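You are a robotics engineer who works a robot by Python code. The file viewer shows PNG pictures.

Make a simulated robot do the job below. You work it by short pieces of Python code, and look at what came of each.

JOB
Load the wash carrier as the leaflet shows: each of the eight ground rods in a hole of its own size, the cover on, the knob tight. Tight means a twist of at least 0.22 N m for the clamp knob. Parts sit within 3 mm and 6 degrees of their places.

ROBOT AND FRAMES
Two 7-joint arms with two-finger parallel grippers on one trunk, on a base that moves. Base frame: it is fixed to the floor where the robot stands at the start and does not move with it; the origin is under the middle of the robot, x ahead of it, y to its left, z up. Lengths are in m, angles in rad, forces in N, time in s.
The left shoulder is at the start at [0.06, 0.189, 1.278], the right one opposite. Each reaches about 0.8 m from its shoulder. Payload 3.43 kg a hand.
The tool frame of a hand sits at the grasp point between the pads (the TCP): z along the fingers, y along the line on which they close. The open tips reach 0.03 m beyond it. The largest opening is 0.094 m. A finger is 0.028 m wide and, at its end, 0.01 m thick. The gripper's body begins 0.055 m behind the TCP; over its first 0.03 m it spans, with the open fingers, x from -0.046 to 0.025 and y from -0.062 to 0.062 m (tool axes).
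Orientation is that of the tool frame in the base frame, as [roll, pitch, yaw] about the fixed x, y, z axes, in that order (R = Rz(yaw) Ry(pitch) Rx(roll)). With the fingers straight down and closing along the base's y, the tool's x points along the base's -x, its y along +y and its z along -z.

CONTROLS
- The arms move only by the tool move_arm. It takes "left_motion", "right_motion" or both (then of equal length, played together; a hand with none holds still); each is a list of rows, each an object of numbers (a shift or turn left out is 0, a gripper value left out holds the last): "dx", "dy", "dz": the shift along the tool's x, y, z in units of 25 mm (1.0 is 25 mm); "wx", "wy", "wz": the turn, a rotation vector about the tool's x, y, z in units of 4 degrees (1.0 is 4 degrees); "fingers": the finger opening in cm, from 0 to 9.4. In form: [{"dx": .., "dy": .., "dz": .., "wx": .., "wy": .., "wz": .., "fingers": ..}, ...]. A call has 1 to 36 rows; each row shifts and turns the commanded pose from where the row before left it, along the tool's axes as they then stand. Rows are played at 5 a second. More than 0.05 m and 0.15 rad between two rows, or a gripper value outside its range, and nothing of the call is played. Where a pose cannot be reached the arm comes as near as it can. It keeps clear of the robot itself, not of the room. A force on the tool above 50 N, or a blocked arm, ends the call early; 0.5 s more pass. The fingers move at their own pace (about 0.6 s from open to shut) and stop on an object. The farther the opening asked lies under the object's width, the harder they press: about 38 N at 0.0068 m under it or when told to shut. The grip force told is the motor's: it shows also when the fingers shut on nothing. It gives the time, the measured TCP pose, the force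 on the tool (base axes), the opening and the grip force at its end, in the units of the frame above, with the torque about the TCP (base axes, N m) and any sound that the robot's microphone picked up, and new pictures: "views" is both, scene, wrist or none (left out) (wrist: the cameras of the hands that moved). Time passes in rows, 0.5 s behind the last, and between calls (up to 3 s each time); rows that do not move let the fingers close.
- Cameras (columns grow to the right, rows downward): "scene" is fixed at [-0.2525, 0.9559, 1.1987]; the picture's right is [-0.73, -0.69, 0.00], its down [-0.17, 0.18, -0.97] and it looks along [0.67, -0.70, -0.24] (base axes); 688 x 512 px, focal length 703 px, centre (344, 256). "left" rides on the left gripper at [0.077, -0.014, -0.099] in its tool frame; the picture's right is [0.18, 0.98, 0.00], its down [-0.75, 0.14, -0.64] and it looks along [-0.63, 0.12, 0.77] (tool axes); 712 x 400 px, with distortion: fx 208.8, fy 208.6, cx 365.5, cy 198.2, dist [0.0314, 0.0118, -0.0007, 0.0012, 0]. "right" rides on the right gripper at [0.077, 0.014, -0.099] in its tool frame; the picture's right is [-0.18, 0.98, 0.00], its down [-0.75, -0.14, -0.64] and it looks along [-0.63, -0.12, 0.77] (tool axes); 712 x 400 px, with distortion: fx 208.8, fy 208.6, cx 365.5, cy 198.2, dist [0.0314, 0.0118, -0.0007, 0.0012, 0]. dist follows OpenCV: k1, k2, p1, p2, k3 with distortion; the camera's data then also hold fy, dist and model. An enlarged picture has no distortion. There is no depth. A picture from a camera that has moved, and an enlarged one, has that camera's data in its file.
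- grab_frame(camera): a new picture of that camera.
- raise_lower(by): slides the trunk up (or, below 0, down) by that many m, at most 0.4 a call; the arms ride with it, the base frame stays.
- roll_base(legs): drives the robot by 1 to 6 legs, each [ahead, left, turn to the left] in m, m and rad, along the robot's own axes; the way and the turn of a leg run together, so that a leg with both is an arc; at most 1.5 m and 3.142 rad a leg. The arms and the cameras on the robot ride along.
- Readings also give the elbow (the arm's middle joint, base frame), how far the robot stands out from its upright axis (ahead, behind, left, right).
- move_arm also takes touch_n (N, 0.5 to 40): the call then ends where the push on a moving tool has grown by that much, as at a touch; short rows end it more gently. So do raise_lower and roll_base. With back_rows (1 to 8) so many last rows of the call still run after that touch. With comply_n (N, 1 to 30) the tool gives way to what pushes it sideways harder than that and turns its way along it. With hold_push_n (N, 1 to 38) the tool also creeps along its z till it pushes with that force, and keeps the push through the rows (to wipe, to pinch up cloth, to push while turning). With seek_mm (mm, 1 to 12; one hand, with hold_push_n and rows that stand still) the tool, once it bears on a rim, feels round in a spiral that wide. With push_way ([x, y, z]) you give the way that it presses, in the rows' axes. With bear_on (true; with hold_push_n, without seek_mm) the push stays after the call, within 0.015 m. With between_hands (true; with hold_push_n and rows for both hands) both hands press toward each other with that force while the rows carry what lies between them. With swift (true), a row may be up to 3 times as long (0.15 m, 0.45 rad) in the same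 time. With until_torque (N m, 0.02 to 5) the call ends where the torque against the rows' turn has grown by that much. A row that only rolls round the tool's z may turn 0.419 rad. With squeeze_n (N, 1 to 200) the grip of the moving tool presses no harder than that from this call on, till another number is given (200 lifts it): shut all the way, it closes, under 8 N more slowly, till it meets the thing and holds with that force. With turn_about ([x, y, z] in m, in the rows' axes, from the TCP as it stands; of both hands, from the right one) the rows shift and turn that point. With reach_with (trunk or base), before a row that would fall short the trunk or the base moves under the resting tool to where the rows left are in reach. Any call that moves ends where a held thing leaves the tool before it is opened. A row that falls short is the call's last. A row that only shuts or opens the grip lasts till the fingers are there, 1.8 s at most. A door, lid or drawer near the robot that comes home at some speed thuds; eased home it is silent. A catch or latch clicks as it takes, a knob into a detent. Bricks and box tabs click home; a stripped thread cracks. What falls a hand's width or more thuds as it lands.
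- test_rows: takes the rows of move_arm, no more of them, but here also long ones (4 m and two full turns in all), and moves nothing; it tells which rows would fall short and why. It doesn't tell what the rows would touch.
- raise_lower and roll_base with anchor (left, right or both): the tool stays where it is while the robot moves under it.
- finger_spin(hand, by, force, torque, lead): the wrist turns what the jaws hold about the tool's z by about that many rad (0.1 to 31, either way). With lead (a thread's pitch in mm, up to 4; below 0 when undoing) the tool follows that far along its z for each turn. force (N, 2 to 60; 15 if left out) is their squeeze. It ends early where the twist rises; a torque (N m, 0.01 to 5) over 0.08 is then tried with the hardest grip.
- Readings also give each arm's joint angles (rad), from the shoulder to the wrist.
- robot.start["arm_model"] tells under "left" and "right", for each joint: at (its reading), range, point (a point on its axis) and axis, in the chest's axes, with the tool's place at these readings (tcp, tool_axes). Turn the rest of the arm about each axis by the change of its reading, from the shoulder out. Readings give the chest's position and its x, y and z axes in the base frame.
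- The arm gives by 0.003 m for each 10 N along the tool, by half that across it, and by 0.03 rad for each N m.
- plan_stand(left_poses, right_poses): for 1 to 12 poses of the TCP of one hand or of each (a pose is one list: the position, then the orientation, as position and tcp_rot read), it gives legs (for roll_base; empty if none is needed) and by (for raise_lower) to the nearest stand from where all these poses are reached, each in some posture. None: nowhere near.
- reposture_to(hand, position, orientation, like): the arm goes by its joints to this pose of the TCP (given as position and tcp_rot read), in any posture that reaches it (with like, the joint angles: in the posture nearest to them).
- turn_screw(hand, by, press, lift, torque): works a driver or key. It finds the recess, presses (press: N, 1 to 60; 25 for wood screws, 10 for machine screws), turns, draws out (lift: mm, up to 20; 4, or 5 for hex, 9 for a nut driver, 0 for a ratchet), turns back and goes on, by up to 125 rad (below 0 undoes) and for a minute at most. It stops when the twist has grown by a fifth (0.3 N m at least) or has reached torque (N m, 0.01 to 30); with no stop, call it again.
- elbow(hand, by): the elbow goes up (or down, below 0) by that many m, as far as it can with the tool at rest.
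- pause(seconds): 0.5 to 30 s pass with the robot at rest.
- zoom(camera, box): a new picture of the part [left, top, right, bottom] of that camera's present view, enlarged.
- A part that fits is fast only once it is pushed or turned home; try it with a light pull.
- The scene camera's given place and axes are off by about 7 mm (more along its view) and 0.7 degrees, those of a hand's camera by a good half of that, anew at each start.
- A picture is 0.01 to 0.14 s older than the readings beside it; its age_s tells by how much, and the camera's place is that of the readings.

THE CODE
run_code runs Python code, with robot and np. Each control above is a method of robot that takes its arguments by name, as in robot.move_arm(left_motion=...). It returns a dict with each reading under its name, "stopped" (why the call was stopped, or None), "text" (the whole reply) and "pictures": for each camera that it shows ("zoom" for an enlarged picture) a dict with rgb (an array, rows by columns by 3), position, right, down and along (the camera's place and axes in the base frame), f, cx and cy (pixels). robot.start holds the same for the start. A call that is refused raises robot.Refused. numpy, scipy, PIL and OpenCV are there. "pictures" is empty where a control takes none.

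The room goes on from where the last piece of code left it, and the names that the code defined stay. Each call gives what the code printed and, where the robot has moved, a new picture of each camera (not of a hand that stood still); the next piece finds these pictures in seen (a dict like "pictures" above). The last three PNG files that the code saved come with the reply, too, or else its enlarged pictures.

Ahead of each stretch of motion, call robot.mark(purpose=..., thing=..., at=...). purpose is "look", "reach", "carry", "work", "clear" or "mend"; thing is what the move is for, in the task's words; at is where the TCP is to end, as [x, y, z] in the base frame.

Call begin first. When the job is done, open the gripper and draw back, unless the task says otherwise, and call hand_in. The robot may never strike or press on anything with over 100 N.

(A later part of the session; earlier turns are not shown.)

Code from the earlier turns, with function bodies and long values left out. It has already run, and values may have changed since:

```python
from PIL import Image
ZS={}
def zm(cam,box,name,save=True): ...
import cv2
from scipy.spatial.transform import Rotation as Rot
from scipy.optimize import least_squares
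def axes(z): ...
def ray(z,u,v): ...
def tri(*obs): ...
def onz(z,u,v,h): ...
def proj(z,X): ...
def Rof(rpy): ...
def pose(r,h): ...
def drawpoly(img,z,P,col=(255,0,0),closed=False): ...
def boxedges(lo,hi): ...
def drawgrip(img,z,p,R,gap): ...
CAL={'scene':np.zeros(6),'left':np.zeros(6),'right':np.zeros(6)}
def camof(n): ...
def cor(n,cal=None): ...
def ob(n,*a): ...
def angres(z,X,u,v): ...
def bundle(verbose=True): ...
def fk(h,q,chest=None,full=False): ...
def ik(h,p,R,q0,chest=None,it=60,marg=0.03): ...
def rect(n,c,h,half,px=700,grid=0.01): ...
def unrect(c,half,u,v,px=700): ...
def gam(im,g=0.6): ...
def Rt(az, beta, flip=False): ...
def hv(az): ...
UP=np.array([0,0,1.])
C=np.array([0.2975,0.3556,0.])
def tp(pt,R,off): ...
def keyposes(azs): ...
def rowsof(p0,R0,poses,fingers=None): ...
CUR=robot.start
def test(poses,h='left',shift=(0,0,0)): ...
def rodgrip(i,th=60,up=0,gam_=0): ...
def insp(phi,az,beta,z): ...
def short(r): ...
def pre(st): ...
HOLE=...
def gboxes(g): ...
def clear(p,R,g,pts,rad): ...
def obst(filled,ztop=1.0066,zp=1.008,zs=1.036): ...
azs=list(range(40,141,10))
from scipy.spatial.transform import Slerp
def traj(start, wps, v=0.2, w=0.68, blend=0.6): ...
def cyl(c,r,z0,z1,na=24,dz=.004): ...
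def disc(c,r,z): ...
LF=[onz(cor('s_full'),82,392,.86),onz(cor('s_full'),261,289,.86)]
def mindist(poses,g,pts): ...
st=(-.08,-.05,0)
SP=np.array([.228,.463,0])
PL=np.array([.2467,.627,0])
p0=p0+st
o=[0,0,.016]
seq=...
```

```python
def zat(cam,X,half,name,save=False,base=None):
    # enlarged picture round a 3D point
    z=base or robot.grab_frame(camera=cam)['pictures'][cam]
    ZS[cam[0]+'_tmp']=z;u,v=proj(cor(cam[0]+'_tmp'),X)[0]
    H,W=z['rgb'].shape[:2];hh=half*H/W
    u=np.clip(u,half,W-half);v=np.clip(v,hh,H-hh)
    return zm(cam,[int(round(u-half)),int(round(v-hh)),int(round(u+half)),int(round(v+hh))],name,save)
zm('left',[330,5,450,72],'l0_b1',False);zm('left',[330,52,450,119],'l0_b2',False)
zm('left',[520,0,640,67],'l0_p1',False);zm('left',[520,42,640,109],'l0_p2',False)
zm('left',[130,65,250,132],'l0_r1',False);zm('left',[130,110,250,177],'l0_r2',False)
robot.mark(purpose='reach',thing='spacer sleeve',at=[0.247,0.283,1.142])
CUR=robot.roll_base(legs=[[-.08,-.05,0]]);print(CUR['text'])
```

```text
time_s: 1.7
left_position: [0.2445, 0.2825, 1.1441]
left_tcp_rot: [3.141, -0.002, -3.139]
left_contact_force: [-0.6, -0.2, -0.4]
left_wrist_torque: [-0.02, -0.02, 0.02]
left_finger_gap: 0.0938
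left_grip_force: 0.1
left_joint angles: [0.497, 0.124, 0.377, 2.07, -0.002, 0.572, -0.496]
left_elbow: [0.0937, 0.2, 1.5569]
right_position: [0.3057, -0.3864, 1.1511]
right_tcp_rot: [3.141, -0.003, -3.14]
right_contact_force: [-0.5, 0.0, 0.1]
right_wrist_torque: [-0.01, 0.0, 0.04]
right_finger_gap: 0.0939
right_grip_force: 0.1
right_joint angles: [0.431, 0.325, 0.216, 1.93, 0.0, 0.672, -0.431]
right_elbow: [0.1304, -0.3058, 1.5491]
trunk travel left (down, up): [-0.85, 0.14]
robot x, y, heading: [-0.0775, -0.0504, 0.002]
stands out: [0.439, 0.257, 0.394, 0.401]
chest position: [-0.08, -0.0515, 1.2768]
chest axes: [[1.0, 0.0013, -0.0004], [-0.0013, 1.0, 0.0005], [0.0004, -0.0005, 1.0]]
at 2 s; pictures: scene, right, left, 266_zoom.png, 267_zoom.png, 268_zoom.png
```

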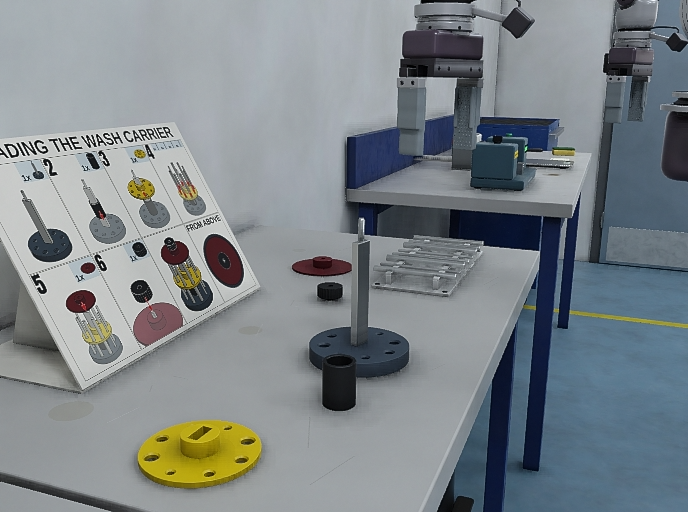

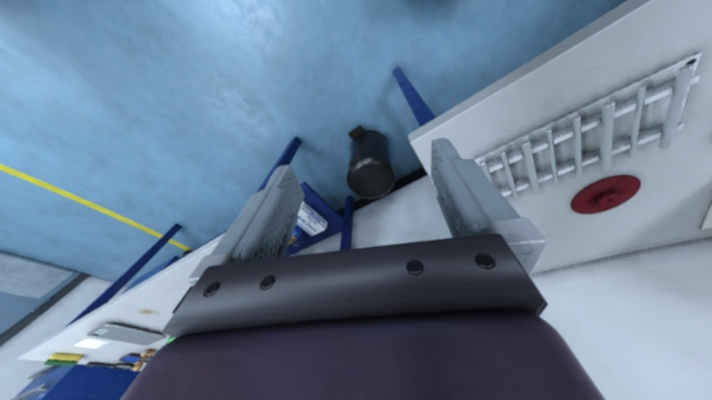

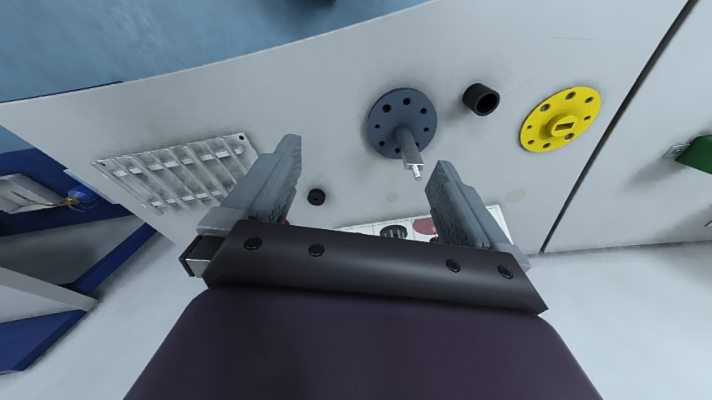

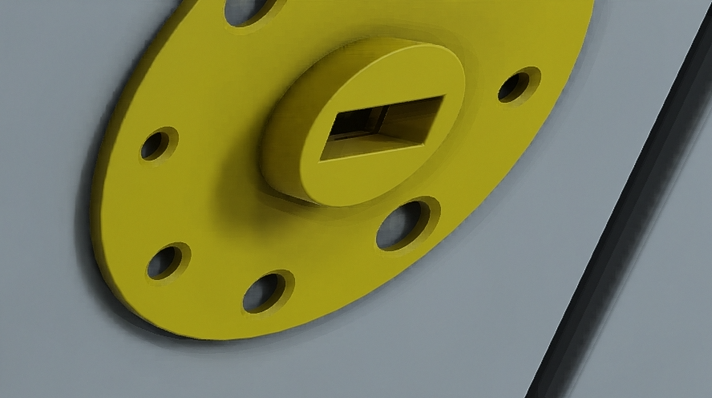

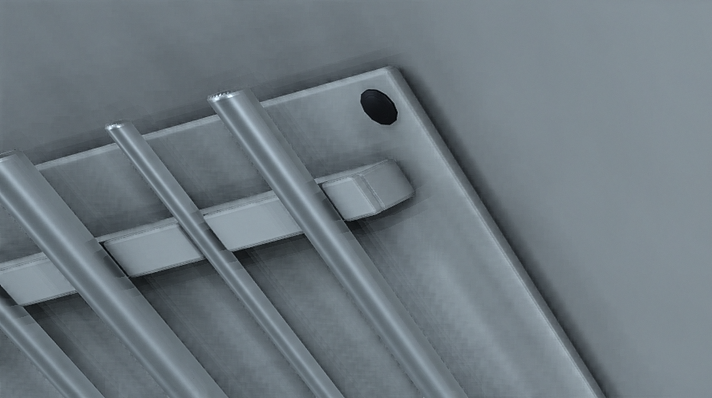

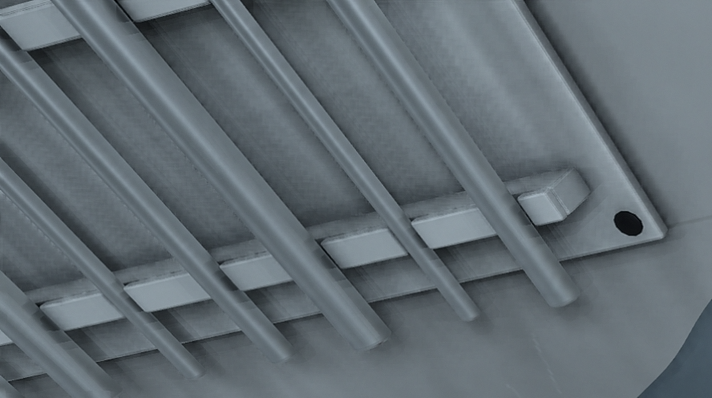

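```python
from scipy.ndimage import map_coordinates,gaussian_filter
STN={} # picture -> station (one noisy reading of the hand's pose)
for n in ZS:
    if n[0]=='l': STN[n]='st0'
bl=seen['left']
zat('left',C+UP*.8786,65,'l1_base',base=bl);zat('left',PL+UP*.864,65,'l1_plate',base=bl);zat('left',SP+UP*.89,60,'l1_sp',base=bl)
zat('left',[.493,.211,.87],60,'l1_knob',base=bl);zat('left',C+UP*1.01,60,'l1_top',base=bl);zm('left',[80,115,270,222],'l1_rods',False)
for n in ZS:
    if n[:2]=='l1': STN[n]='st1'
zm('scene',[385,60,500,180],'s1_lfing',False);POSE={'st0':pose(robot.start,'left'),'st1':pose(CUR,'left')}
S={'cal_scene':CAL['scene'].copy(),'cal_left':CAL['left'].copy(),'st0':np.zeros(6),'st1':np.zeros(6),
   'base':np.array([.2975,.3556,.8786,np.radians(96.4)]),'bdim':np.array([.0615,.044,.0002,.002]),
   'plate':np.array([.2467,.627,.8639,np.radians(109.6)]),'pdim':np.array([.0556,.044,.0002,.002]),
   'hub':np.array([.017,.018]),'slot':np.array([.0123,.0053]),'post':np.array([.012,.005,.1295]),'stud':np.array([.003,.1574]),
   'sp':np.array([.228,.463,.908]),'spdim':np.array([.017,.0135])}
AX={}
def camz(n,S,st=True):
    z=ZS[n]
    if AX.get(n,(None,))[0] is not z: AX[n]=(z,axes(z))
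    A=AX[n][1];c=S['cal_'+camof(n)]
    if st and n in STN: c=c+S[STN[n]]
    return np.array(z['position'])+A@c[3:],A@cv2.Rodrigues(c[:3])[0],z
def prj(cam,X):
    p,A,z=cam;c=(np.atleast_2d(X)-p)@A
    return np.stack([z['cx']+z['f']*c[:,0]/c[:,2],z['cy']+z['f']*c[:,1]/c[:,2]],1)
def cz(n):
    p,A,z=camz(n,S);z=dict(z);z['position']=p;z['right'],z['down'],z['along']=A.T;return z
def circ(c,r,n=24,a0=0,a1=2*np.pi,R=None):
    a=np.linspace(a0,a1,n,endpoint=False)+(a1-a0)/n/2;E=np.stack([np.cos(a),np.sin(a),0*a],1);T=np.stack([-np.sin(a),np.cos(a),0*a],1)
    if R is not None: E,T=E@R.T,T@R.T
    return np.array(c)+r*E,T
def line(a,b,n=10):
    t=(np.arange(n)[:,None]+.5)/n;d=np.array(b)-a;return a+t*d,np.tile(d/np.linalg.norm(d),(n,1))
def cat(L): return np.vstack([l[0] for l in L]),np.vstack([l[1] for l in L])
def hr(a): return np.array([np.cos(a),np.sin(a),0])
DIA=[.006,.008,.010,.012]*2  # counterclockwise from the post's long axis: d c b a h g f e
def holes(b,dim,inner=False,n=16,sel=range(8)):
    c=b[:3];return cat([circ(c+dim[1]*hr(b[3]+k*np.pi/4)-(UP*dim[3] if inner else 0),DIA[k]/2+dim[2]+(0 if inner else dim[3]),n) for k in sel])
def rectl(c,a,hl,hw,n=6):
    u,v=hr(a)*hl,hr(a+np.pi/2)*hw;P=[c+u+v,c-u+v,c-u-v,c+u-v];return cat([line(P[i],P[(i+1)%4],n) for i in range(4)])
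def silh(a,b,r,cp,n=10):
    d=(b-a)/np.linalg.norm(b-a);w=cp-a;w=w-d*(w@d);D=np.linalg.norm(w);w/=D;s=np.cross(d,w);k=r/D
    return cat([line(a+r*(k*w+g*np.sqrt(1-k*k)*s),b+r*(k*w+g*np.sqrt(1-k*k)*s),n) for g in (1,-1)])
M={'brim':lambda S,cp:circ(S['base'][:3],S['bdim'][0],60),'bholes':lambda S,cp:holes(S['base'],S['bdim']),
   'prim':lambda S,cp:circ(S['plate'][:3],S['pdim'][0],60),'pholes':lambda S,cp:holes(S['plate'],S['pdim']),
   'hub':lambda S,cp:circ(S['plate'][:3]+UP*S['hub'][1],S['hub'][0],30),
   'slot':lambda S,cp:rectl(S['plate'][:3]+UP*S['hub'][1],S['plate'][3],*S['slot']),
   'post':lambda S,cp:rectl(S['base'][:3]+UP*S['post'][2],S['base'][3],*S['post'][:2]),
   'stud':lambda S,cp:circ(S['base'][:3]+UP*S['stud'][1],S['stud'][0],16),
   'spin':lambda S,cp:circ(S['sp'],S['spdim'][1],30),'spside':lambda S,cp:silh(S['sp']-UP*.045,S['sp']-UP*.003,S['spdim'][0],cp)}
def show(n,ms,g=.7,name=None,dots=True):
    cam=camz(n,S);img=gam(ZS[n]['rgb'],g).copy()
    for m in ms:
        for u,v in prj(cam,M[m](S,cam[0])[0]):
            if abs(u)<3000 and abs(v)<3000: cv2.circle(img,(int(u*16),int(v*16)),16,(255,0,0),-1,cv2.LINE_AA,4)
    if name: Image.fromarray(img).save(name+'.png')
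    return img
def grid(ims,name,cols=2):
    H=max(i.shape[0] for i in ims);W=max(i.shape[1] for i in ims);rows=-(-len(ims)//cols);G=np.zeros((H*rows,W*cols,3),np.uint8)
    for k,i in enumerate(ims): G[k//cols*H:k//cols*H+i.shape[0],k%cols*W:k%cols*W+i.shape[1]]=i
    Image.fromarray(G).save(name+'.png')
VIEW={'l_base':['brim','bholes','post','stud'],'l1_base':['brim','bholes'],'l1_top':['post','stud'],'s_base':['brim','bholes'],'s_top':['post','stud'],
      'l_plate':['prim','pholes','hub','slot'],'l1_plate':['prim','pholes','hub','slot'],'s_plate':['prim','pholes','hub','slot'],
      'l_spacer':['spin','spside'],'l1_sp':['spin','spside'],'s_spacer':['spin','spside']}
ks=list(VIEW)
grid([show(n,VIEW[n]) for n in ks[:4]],'a');grid([show(n,VIEW[n]) for n in ks[4:8]],'b');grid([show(n,VIEW[n]) for n in ks[8:]]+[gam(ZS['l1_knob']['rgb'])],'c')
```

```text
at 2 s; pictures: a.png, b.png, c.png
```

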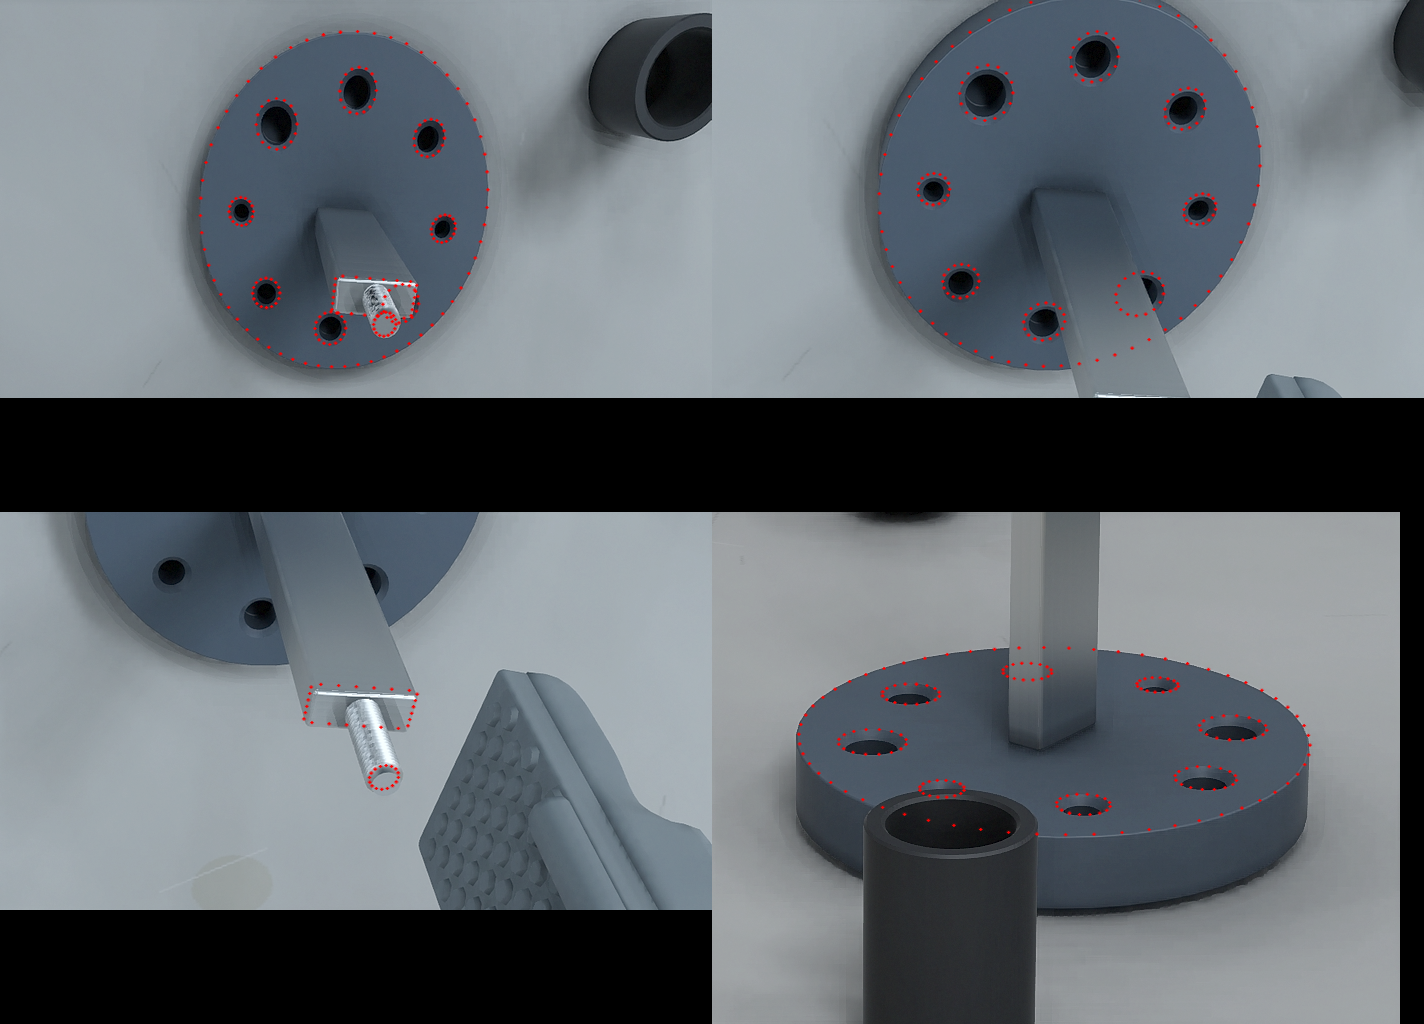

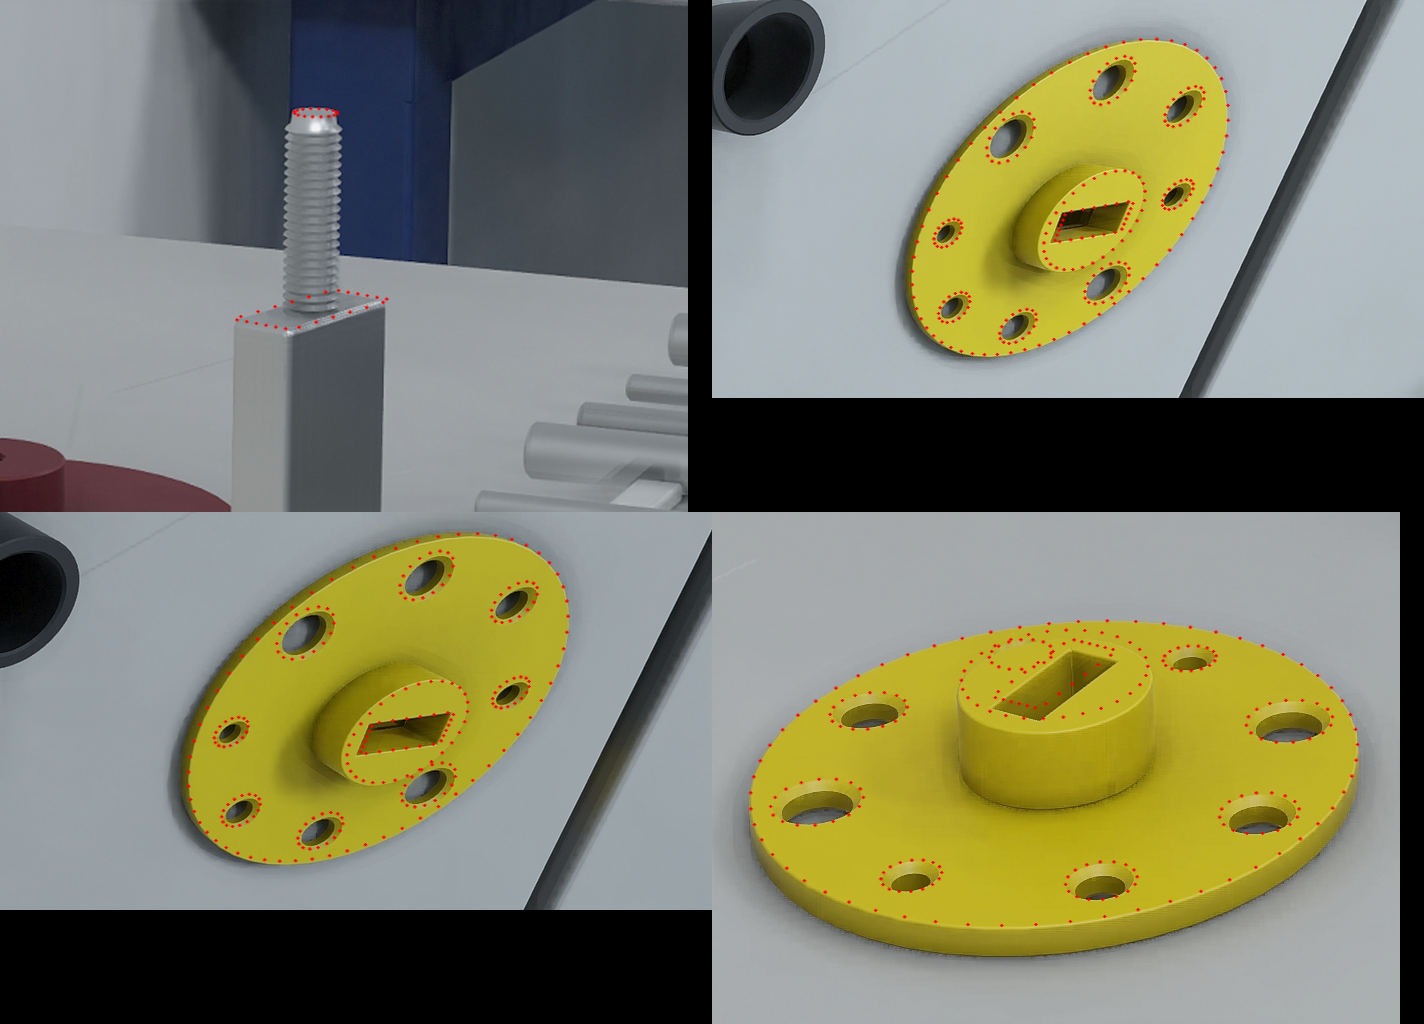

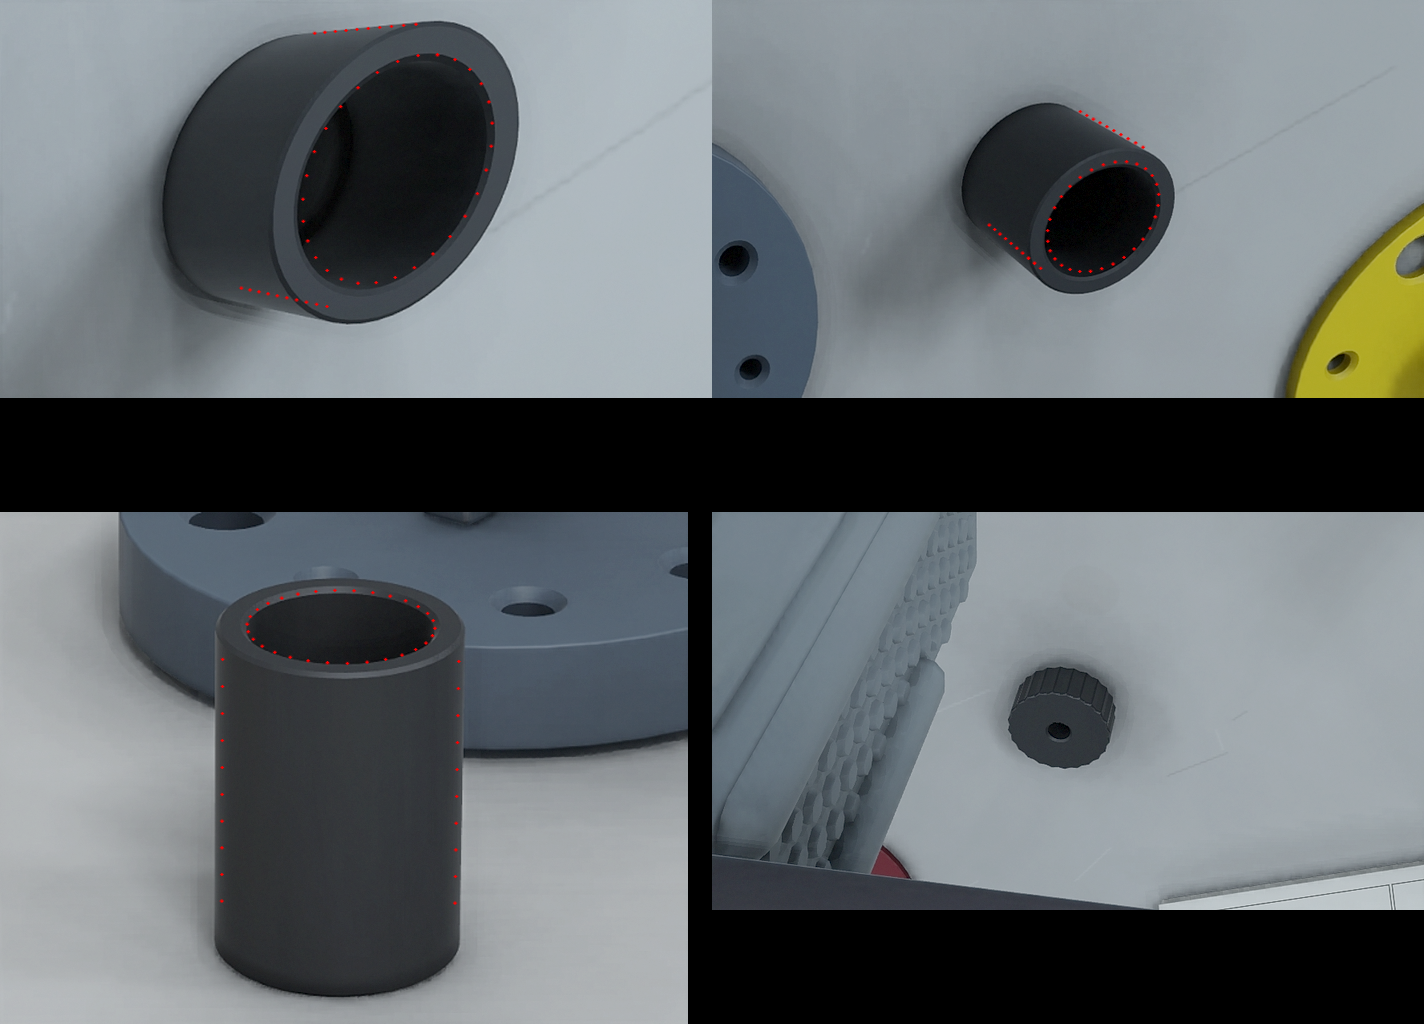

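```python
GI={}
def gimg(n):
    if GI.get(n,(None,))[0] is not ZS[n]: GI[n]=(ZS[n],gaussian_filter(255*(ZS[n]['rgb']/255.)**.7,(.9,.9,0)))
    return GI[n][1]
def edges(n,m,S,k,thr=1.5):
    cam=camz(n,S);X,T=M[m](S,cam[0]);uv=prj(cam,X);t=prj(cam,X+1e-4*T)-uv;t/=np.linalg.norm(t,axis=1)[:,None]+1e-12;N=t[:,::-1]*[1,-1]
    dep=(X-cam[0])@cam[1][:,2];I=gimg(n);H,W=I.shape[:2];idx=[];Q=[]
    for i in range(len(X)):
        kp=max(2.5,k*cam[2]['f']/max(dep[i],1e-3))
        if dep[i]<.02 or not(3<uv[i,0]<W-4 and 3<uv[i,1]<H-4): continue
        s=np.arange(-kp-1,kp+1.01,.5);G=uv[i]+s[:,None,None]*N[i]+np.arange(-2,3)[None,:,None]*t[i]
        pr=np.stack([map_coordinates(I[...,c],[G[...,1],G[...,0]],order=1,mode='nearest').mean(1) for c in range(3)],1)
        g=np.linalg.norm(np.gradient(pr,.5,axis=0),axis=1)/1.73
        pk=[j for j in range(2,len(s)-2) if g[j]>=g[j-1] and g[j]>g[j+1] and g[j]>thr]
        if not pk: continue
        j=max(pk,key=lambda j:np.sqrt(g[j])*np.exp(-(s[j]/kp)**2))
        idx.append(i);Q.append(uv[i]+N[i]*(s[j]+.25*(g[j-1]-g[j+1])/(g[j-1]-2*g[j]+g[j+1])))
    idx=np.array(idx,int);return idx,np.array(Q).reshape(-1,2),N[idx]
PRI={'cal_scene':(np.zeros(6),np.array([.008]*3+[.006]*3)),'cal_left':(np.zeros(6),np.array([.005]*3+[.003]*3))}
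def fit(view,free,ks=(.0012,.0007,.0005),extra=None,verbose=True,sig=1.):
    sz=np.cumsum([0]+[len(S[k]) for k in free])
    def un(x): return {**S,**{k:x[sz[i]:sz[i+1]] for i,k in enumerate(free)}}
    for kk in ks:
        E=[(n,m,*edges(n,m,S,kk)) for n in view for m in view[n]];E=[e for e in E if len(e[2])];x0=np.concatenate([S[k] for k in free])
        def f(x,raw=False):
            s=un(x);cams={n:camz(n,s) for n in view};r=[((prj(cams[n],M[m](s,cams[n][0])[0][i])-Q)*N).sum(1)/sig for n,m,i,Q,N in E]
            if raw: return r
            r=np.concatenate(r);r=[np.sign(r)*np.sqrt(np.log1p(r*r))*.5]
            for k in free:
                if k in PRI: r.append((s[k]-PRI[k][0])/PRI[k][1])
                elif k[:2]=='st' and k!='stud': r.append(s[k]/np.array([.0012]*3+[.001]*3))
            r.append((x-x0)/.02)
            if extra: r.append(extra(s))
            return np.concatenate(r)
        sol=least_squares(f,x0,x_scale=.001,max_nfev=15);S.update(un(sol.x))
    sd=np.sqrt(np.diag(np.linalg.inv(sol.jac.T@sol.jac)))
    if verbose:
        for i,k in enumerate(free): print(k,S[k],'+-',np.round(sd[sz[i]:sz[i+1]]*1000,2))
        print(' '.join('%s/%s:%d,%.1f'%(e[0],e[1],len(r),np.median(np.abs(r))*sig) for e,r in zip(E,f(sol.x,True))))
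def stpose(st,s):
    # hand pose of a station, corrected by what the pictures say
    p,R=POSE[st];A=R@MOUNT[1];c=s[st];dR=cv2.Rodrigues(A@c[:3])[0];cp=p+R@MOUNT[0]
    return cp+A@c[3:]+dR@(p-cp),dR@R
p,R=POSE['st0'];MOUNT=(R.T@(ZS['l_base']['position']-p),R.T@axes(ZS['l_base']));print(MOUNT)
FOB=[('st0','s_lfing',[-.014,-.0469,.03],431,440),('st0','s_lfing',[.014,-.0469,.03],525,448),('st0','s_lfing',[.014,.0469,.03],220,479),
     ('st0','l_fing',[.014,-.0469,.03],249,46),('st0','l_fing',[.014,.0469,.03],498,91)]
def fing(s):
    r=[]
    for st,n,q,u,v in FOB:
        p,R=stpose(st,s);cam=camz(n,s);X=p+R@q;r.append((prj(cam,X)[0]-[u,v])*np.linalg.norm(X-cam[0])/cam[2]['f']/.0006)
    return np.concatenate(r)
S['hub'][1]=.016;S['spdim'][:]=[.0177,.014]
FREE=['cal_scene','cal_left','st0','st1','base','bdim','plate','pdim','hub','slot','post','stud','sp','spdim']
PRI['bdim']=(S['bdim'].copy(),np.array([.002,.001,.00001,.001]));PRI['pdim']=(S['pdim'].copy(),np.array([.002,.001,.00001,.001]))
import time;t=time.time()
fit(VIEW,FREE,extra=fing);print(time.time()-t)
grid([show(n,VIEW[n]) for n in ks[:4]],'a');grid([show(n,VIEW[n]) for n in ks[4:8]],'b');grid([show(n,VIEW[n]) for n in ks[8:]]+[gam(ZS['s1_lfing']['rgb'])],'c')
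```

```text
(array([ 0.0777, -0.0146, -0.0997]), array([[ 0.182 , -0.7529, -0.6325],
       [ 0.9833,  0.1401,  0.1161],
       [ 0.0012, -0.643 ,  0.7658]]))
cal_scene [-0.0044 -0.0054 -0.0131 -0.0018  0.0002  0.0043] +- [1.01 2.95 1.05 2.6  1.29 3.64]
cal_left [-0.0019  0.0025 -0.0023 -0.0019  0.0002 -0.0003] +- [1.13 2.11 2.35 0.46 0.38 0.7 ]
st0 [ 0.0003  0.0007  0.0003 -0.0002 -0.     -0.0002] +- [0.99 0.91 0.88 0.73 0.74 0.74]
st1 [-0.0004 -0.0006 -0.0002  0.0003 -0.      0.0001] +- [0.99 0.91 0.89 0.73 0.73 0.74]
base [0.2972 0.3559 0.8805 1.6892] +- [0.84 0.82 1.36 3.31]
bdim [0.0611 0.0435 0.0002 0.002 ] +- [0.28 0.2  0.01 0.05]
plate [0.2459 0.6251 0.8663 1.9112] +- [1.23 1.55 1.44 3.22]
pdim [0.0552 0.0436 0.0002 0.0015] +- [0.25 0.2  0.01 0.05]
hub [0.0177 0.0156] +- [0.11 0.1 ]
slot [0.0123 0.0053] +- [0.14 0.11]
post [0.0116 0.0046 0.1286] +- [0.13 0.12 0.58]
stud [0.003  0.1566] +- [0.1 0.7]
sp [0.2282 0.4619 0.9102] +- [0.92 1.01 1.26]
spdim [0.0176 0.014 ] +- [0.09 0.08]
l_base/brim:60,0.3 l_base/bholes:113,0.1 l_base/post:23,0.3 l_base/stud:13,0.5 l1_base/brim:50,0.3 l1_base/bholes:105,0.1 l1_top/post:23,0.4 l1_top/stud:16,0.4 s_base/brim:49,0.3 s_base/bholes:87,0.2 s_top/post:23,1.0 s_top/stud:15,0.2 l_plate/prim:60,0.5 l_plate/pholes:113,0.2 l_plate/hub:30,0.2 l_plate/slot:24,0.1 l1_plate/prim:60,0.7 l1_plate/pholes:119,0.2 l1_plate/hub:30,0.2 l1_plate/slot:24,0.1 s_plate/prim:60,0.9 s_plate/pholes:112,0.2 s_plate/hub:29,0.7 s_plate/slot:24,0.2 l_spacer/spin:29,0.6 l_spacer/spside:16,0.2 l1_sp/spin:29,0.4 l1_sp/spside:20,0.5 s_spacer/spin:28,1.1 s_spacer/spside:20,0.5
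8.523712396621704
at 2 s; pictures: a.png, b.png, c.png
```

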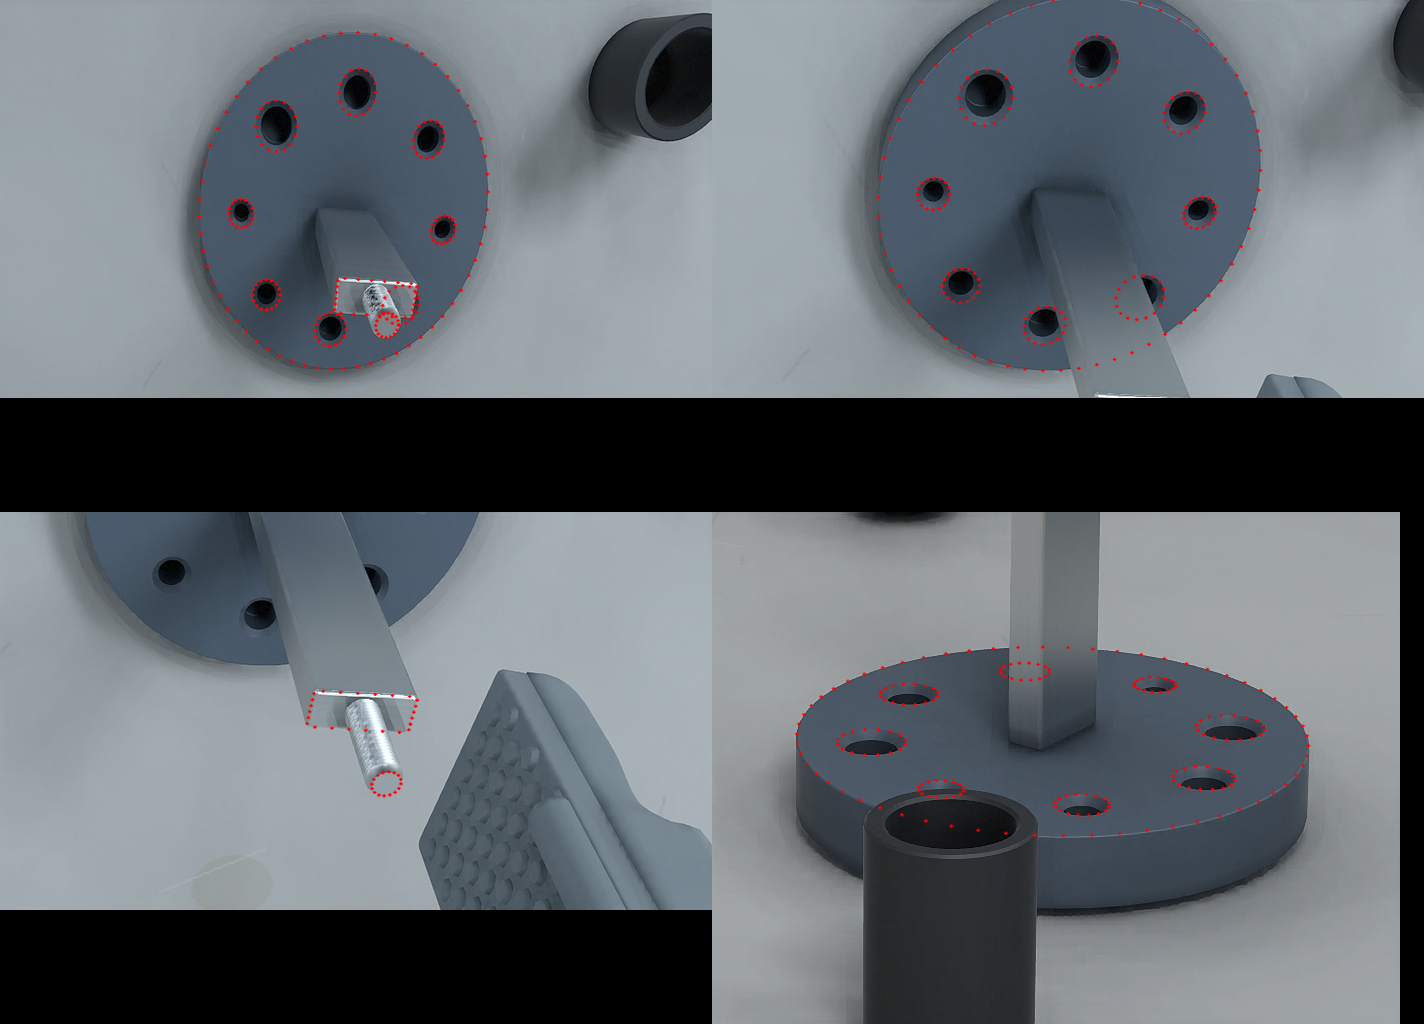

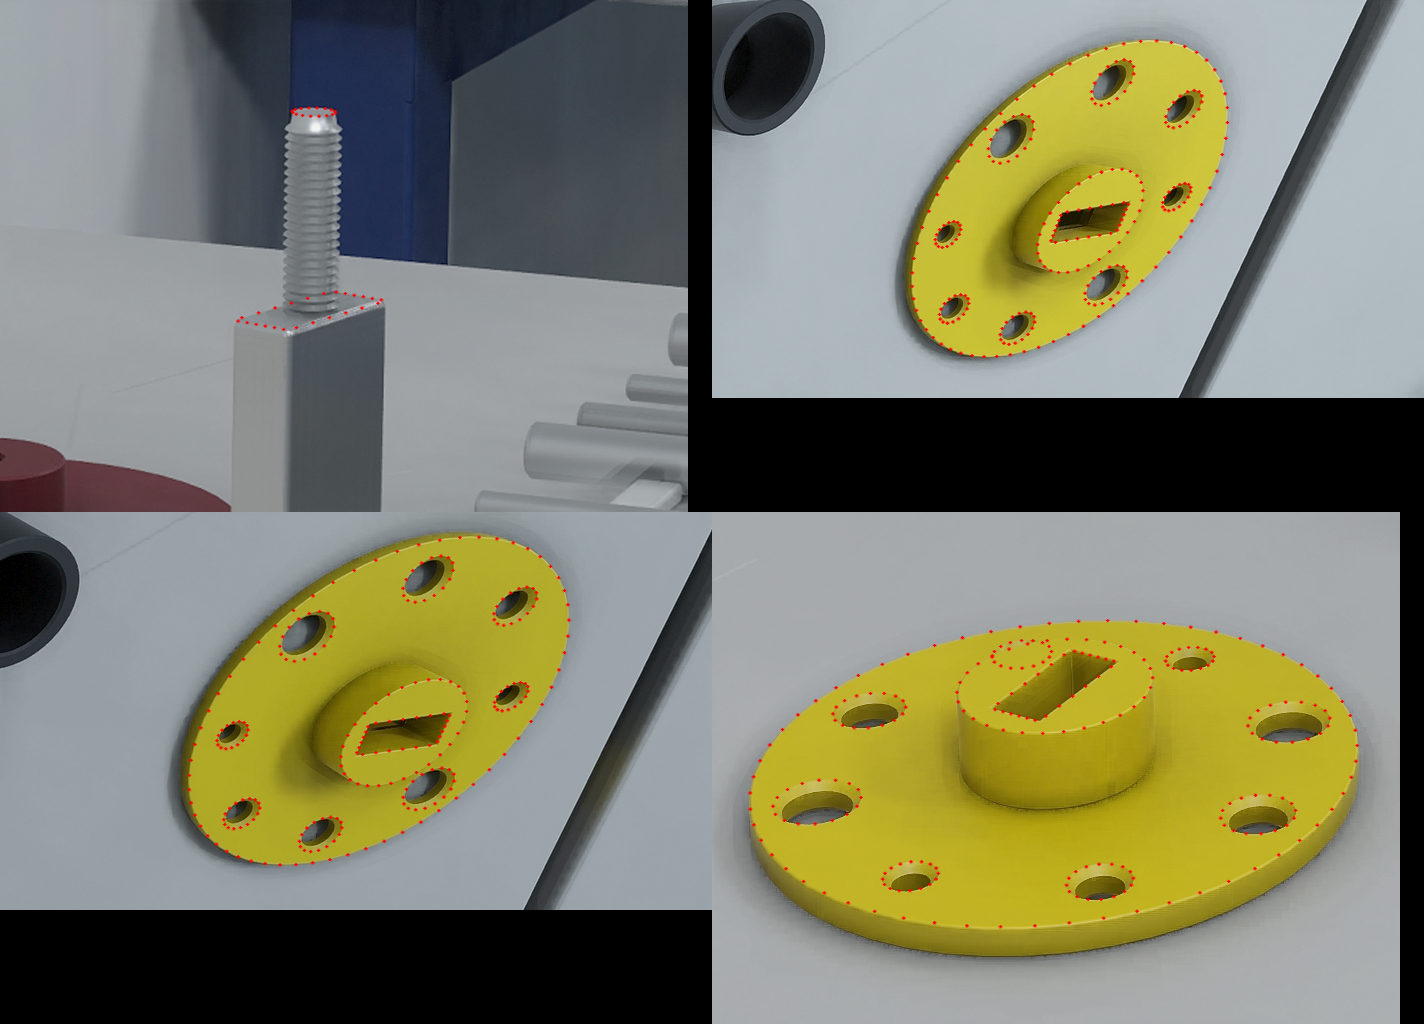

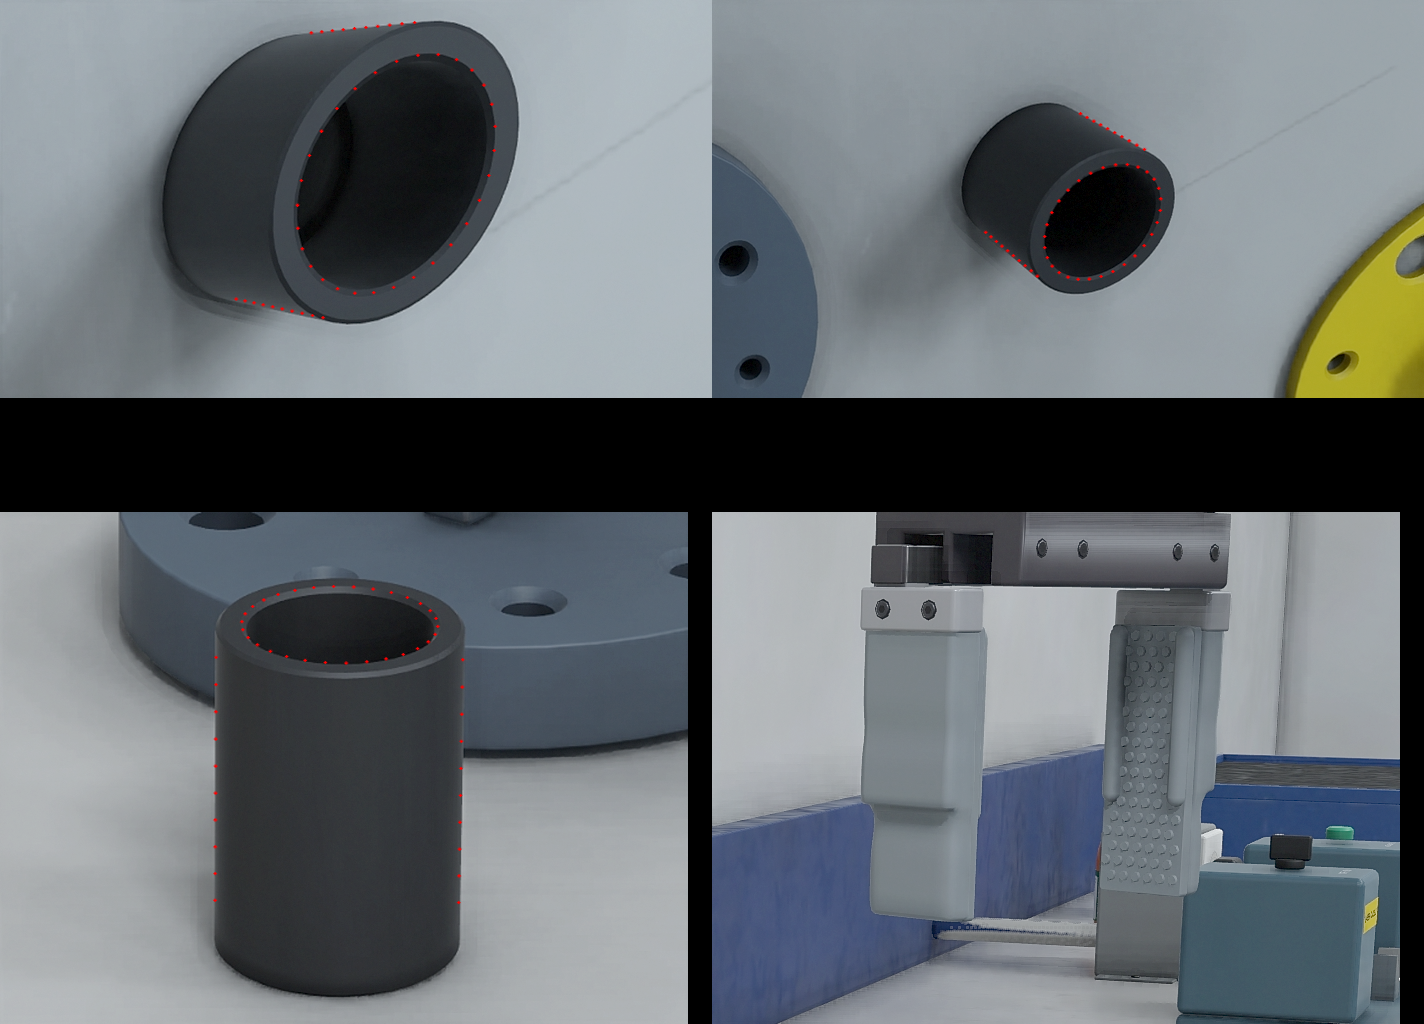

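```python
C=np.array([*S['base'][:2],0]);SP=np.array([*S['sp'][:2],0]);PL=np.array([*S['plate'][:2],0])
ZT=.8605
def carrier_pts(filled=''):
    P=[obst(filled,1.008,1.0095,1.0375)[0],disc(C,.062,.881)]
    return np.vstack(P)
TAB=np.array([d*hv(23)+l*hv(113)+UP*ZT for d in np.arange(.25,.7,.012) for l in np.arange(-.42,.62,.012)])
CMD={'left':stpose('st1',S)}
LOG=[]
def ramp(n,a,b,t0=0,t1=1): return list(np.interp(np.arange(1,n+1)/n,[t0,t1],[a,b]))
def play(poses,fingers=None,h='left',quiet=False,**kw):
    global CUR
    rows=rowsof(*CMD[h],poses,fingers)
    for i in range(0,len(rows),36):
        CUR=robot.move_arm(**{h+'_motion':rows[i:i+36]},**kw);LOG.append(CUR)
        if CUR['stopped']: break
    p,R=pose(CUR,h);CMD[h]=poses[-1][:2]
    if not quiet:
        print('t',CUR['time_s'],'stopped',CUR['stopped'],'| off mm',np.round(1000*(p-CMD[h][0]),1),'mrad',np.round(1000*Rot.from_matrix(R@CMD[h][1].T).as_rotvec(),1),'| F',CUR[h+'_contact_force'],'T',CUR[h+'_wrist_torque'],'gap',CUR[h+'_finger_gap'],CUR[h+'_grip_force'],'q',CUR[h+'_joint angles'],'chest',CUR['chest position'])
        ex=[l for l in CUR['text'].split('\n') if not any(l.startswith(k) for k in ('time_s','left_','right_','trunk t','robot x','stands','chest'))]
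        if ex: print('   ',ex)
    if CUR['stopped']: CMD[h]=(p,R)
    return CUR
def chk(poses,h='left'):
    return short(robot.test_rows(**{h+'_motion':rowsof(*CMD[h],poses if len(poses)<=36 else poses[1::2]+[poses[-1]])}))
o=[0,0,.016]
pre_sp=tp(SP+UP*(.898+.04)-.035*hv(52),Rt(52,50),o)
T=traj(CMD['left'],[tp([.21,.38,1.06],Rt(45,12),o),pre_sp],v=.15)
f=ramp(len(T),9.4,6.0,0,.6)
print(len(T),chk(T),mindist(T,np.array(f)/100,np.vstack([carrier_pts(),TAB,cyl(SP,.018,.86,.911)])))
```

```text
14 ok [85 82 79 80 68 53 42 43 43 46 48 38 29 27]
at 2 s; pictures: scene
```

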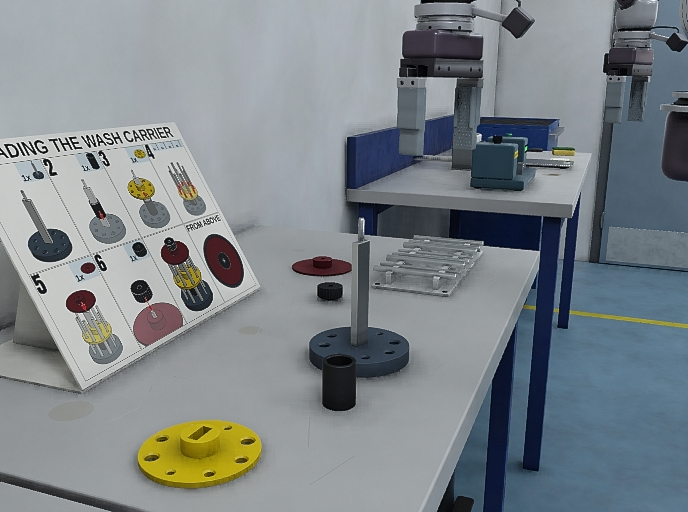

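```python
robot.mark(purpose='reach',thing='spacer sleeve',at=list(tp(SP+UP*.898,Rt(52,50),o)[0]))
play(T,f)
def station(name,items,save=False):
    # enlarged pictures of the left camera round given points; one pose reading
    b=robot.grab_frame(camera='left');POSE[name]=pose(CUR,'left');S[name]=np.zeros(6);out=[]
    for k,(X,half) in items.items():
        n='l'+name[2:]+'_'+k;zat('left',X,half,n,base=b['pictures']['left']);STN[n]=name;out.append(n)
    return out
ns=station('st2',{'sp':(SP+UP*.89,80),'base':(C+UP*.88,110),'plate':(PL+UP*.87,70),'top':(C+UP*1.01,70)})
V2={'l2_sp':['spin','spside'],'l2_base':['brim','bholes'],'l2_plate':['prim','pholes','hub','slot'],'l2_top':['post']}
grid([show(n,V2[n]) for n in V2],'a')
```

```text
t 5.7 stopped None | off mm [ 1.2 -0.6  2.1] mrad [-3.4  3.2  1.5] | F [0.6, 0.5, 0.3] T [0.03, -0.03, -0.06] gap 0.0601 0.0 q [0.923, 0.223, 1.583, 1.386, -0.019, -0.92, 0.0] chest [-0.0776, -0.0487, 1.27]
    ["left joints allow a turn about the tool's z of: [2.967, -2.967]"]
at 6 s; pictures: scene, left, a.png
```

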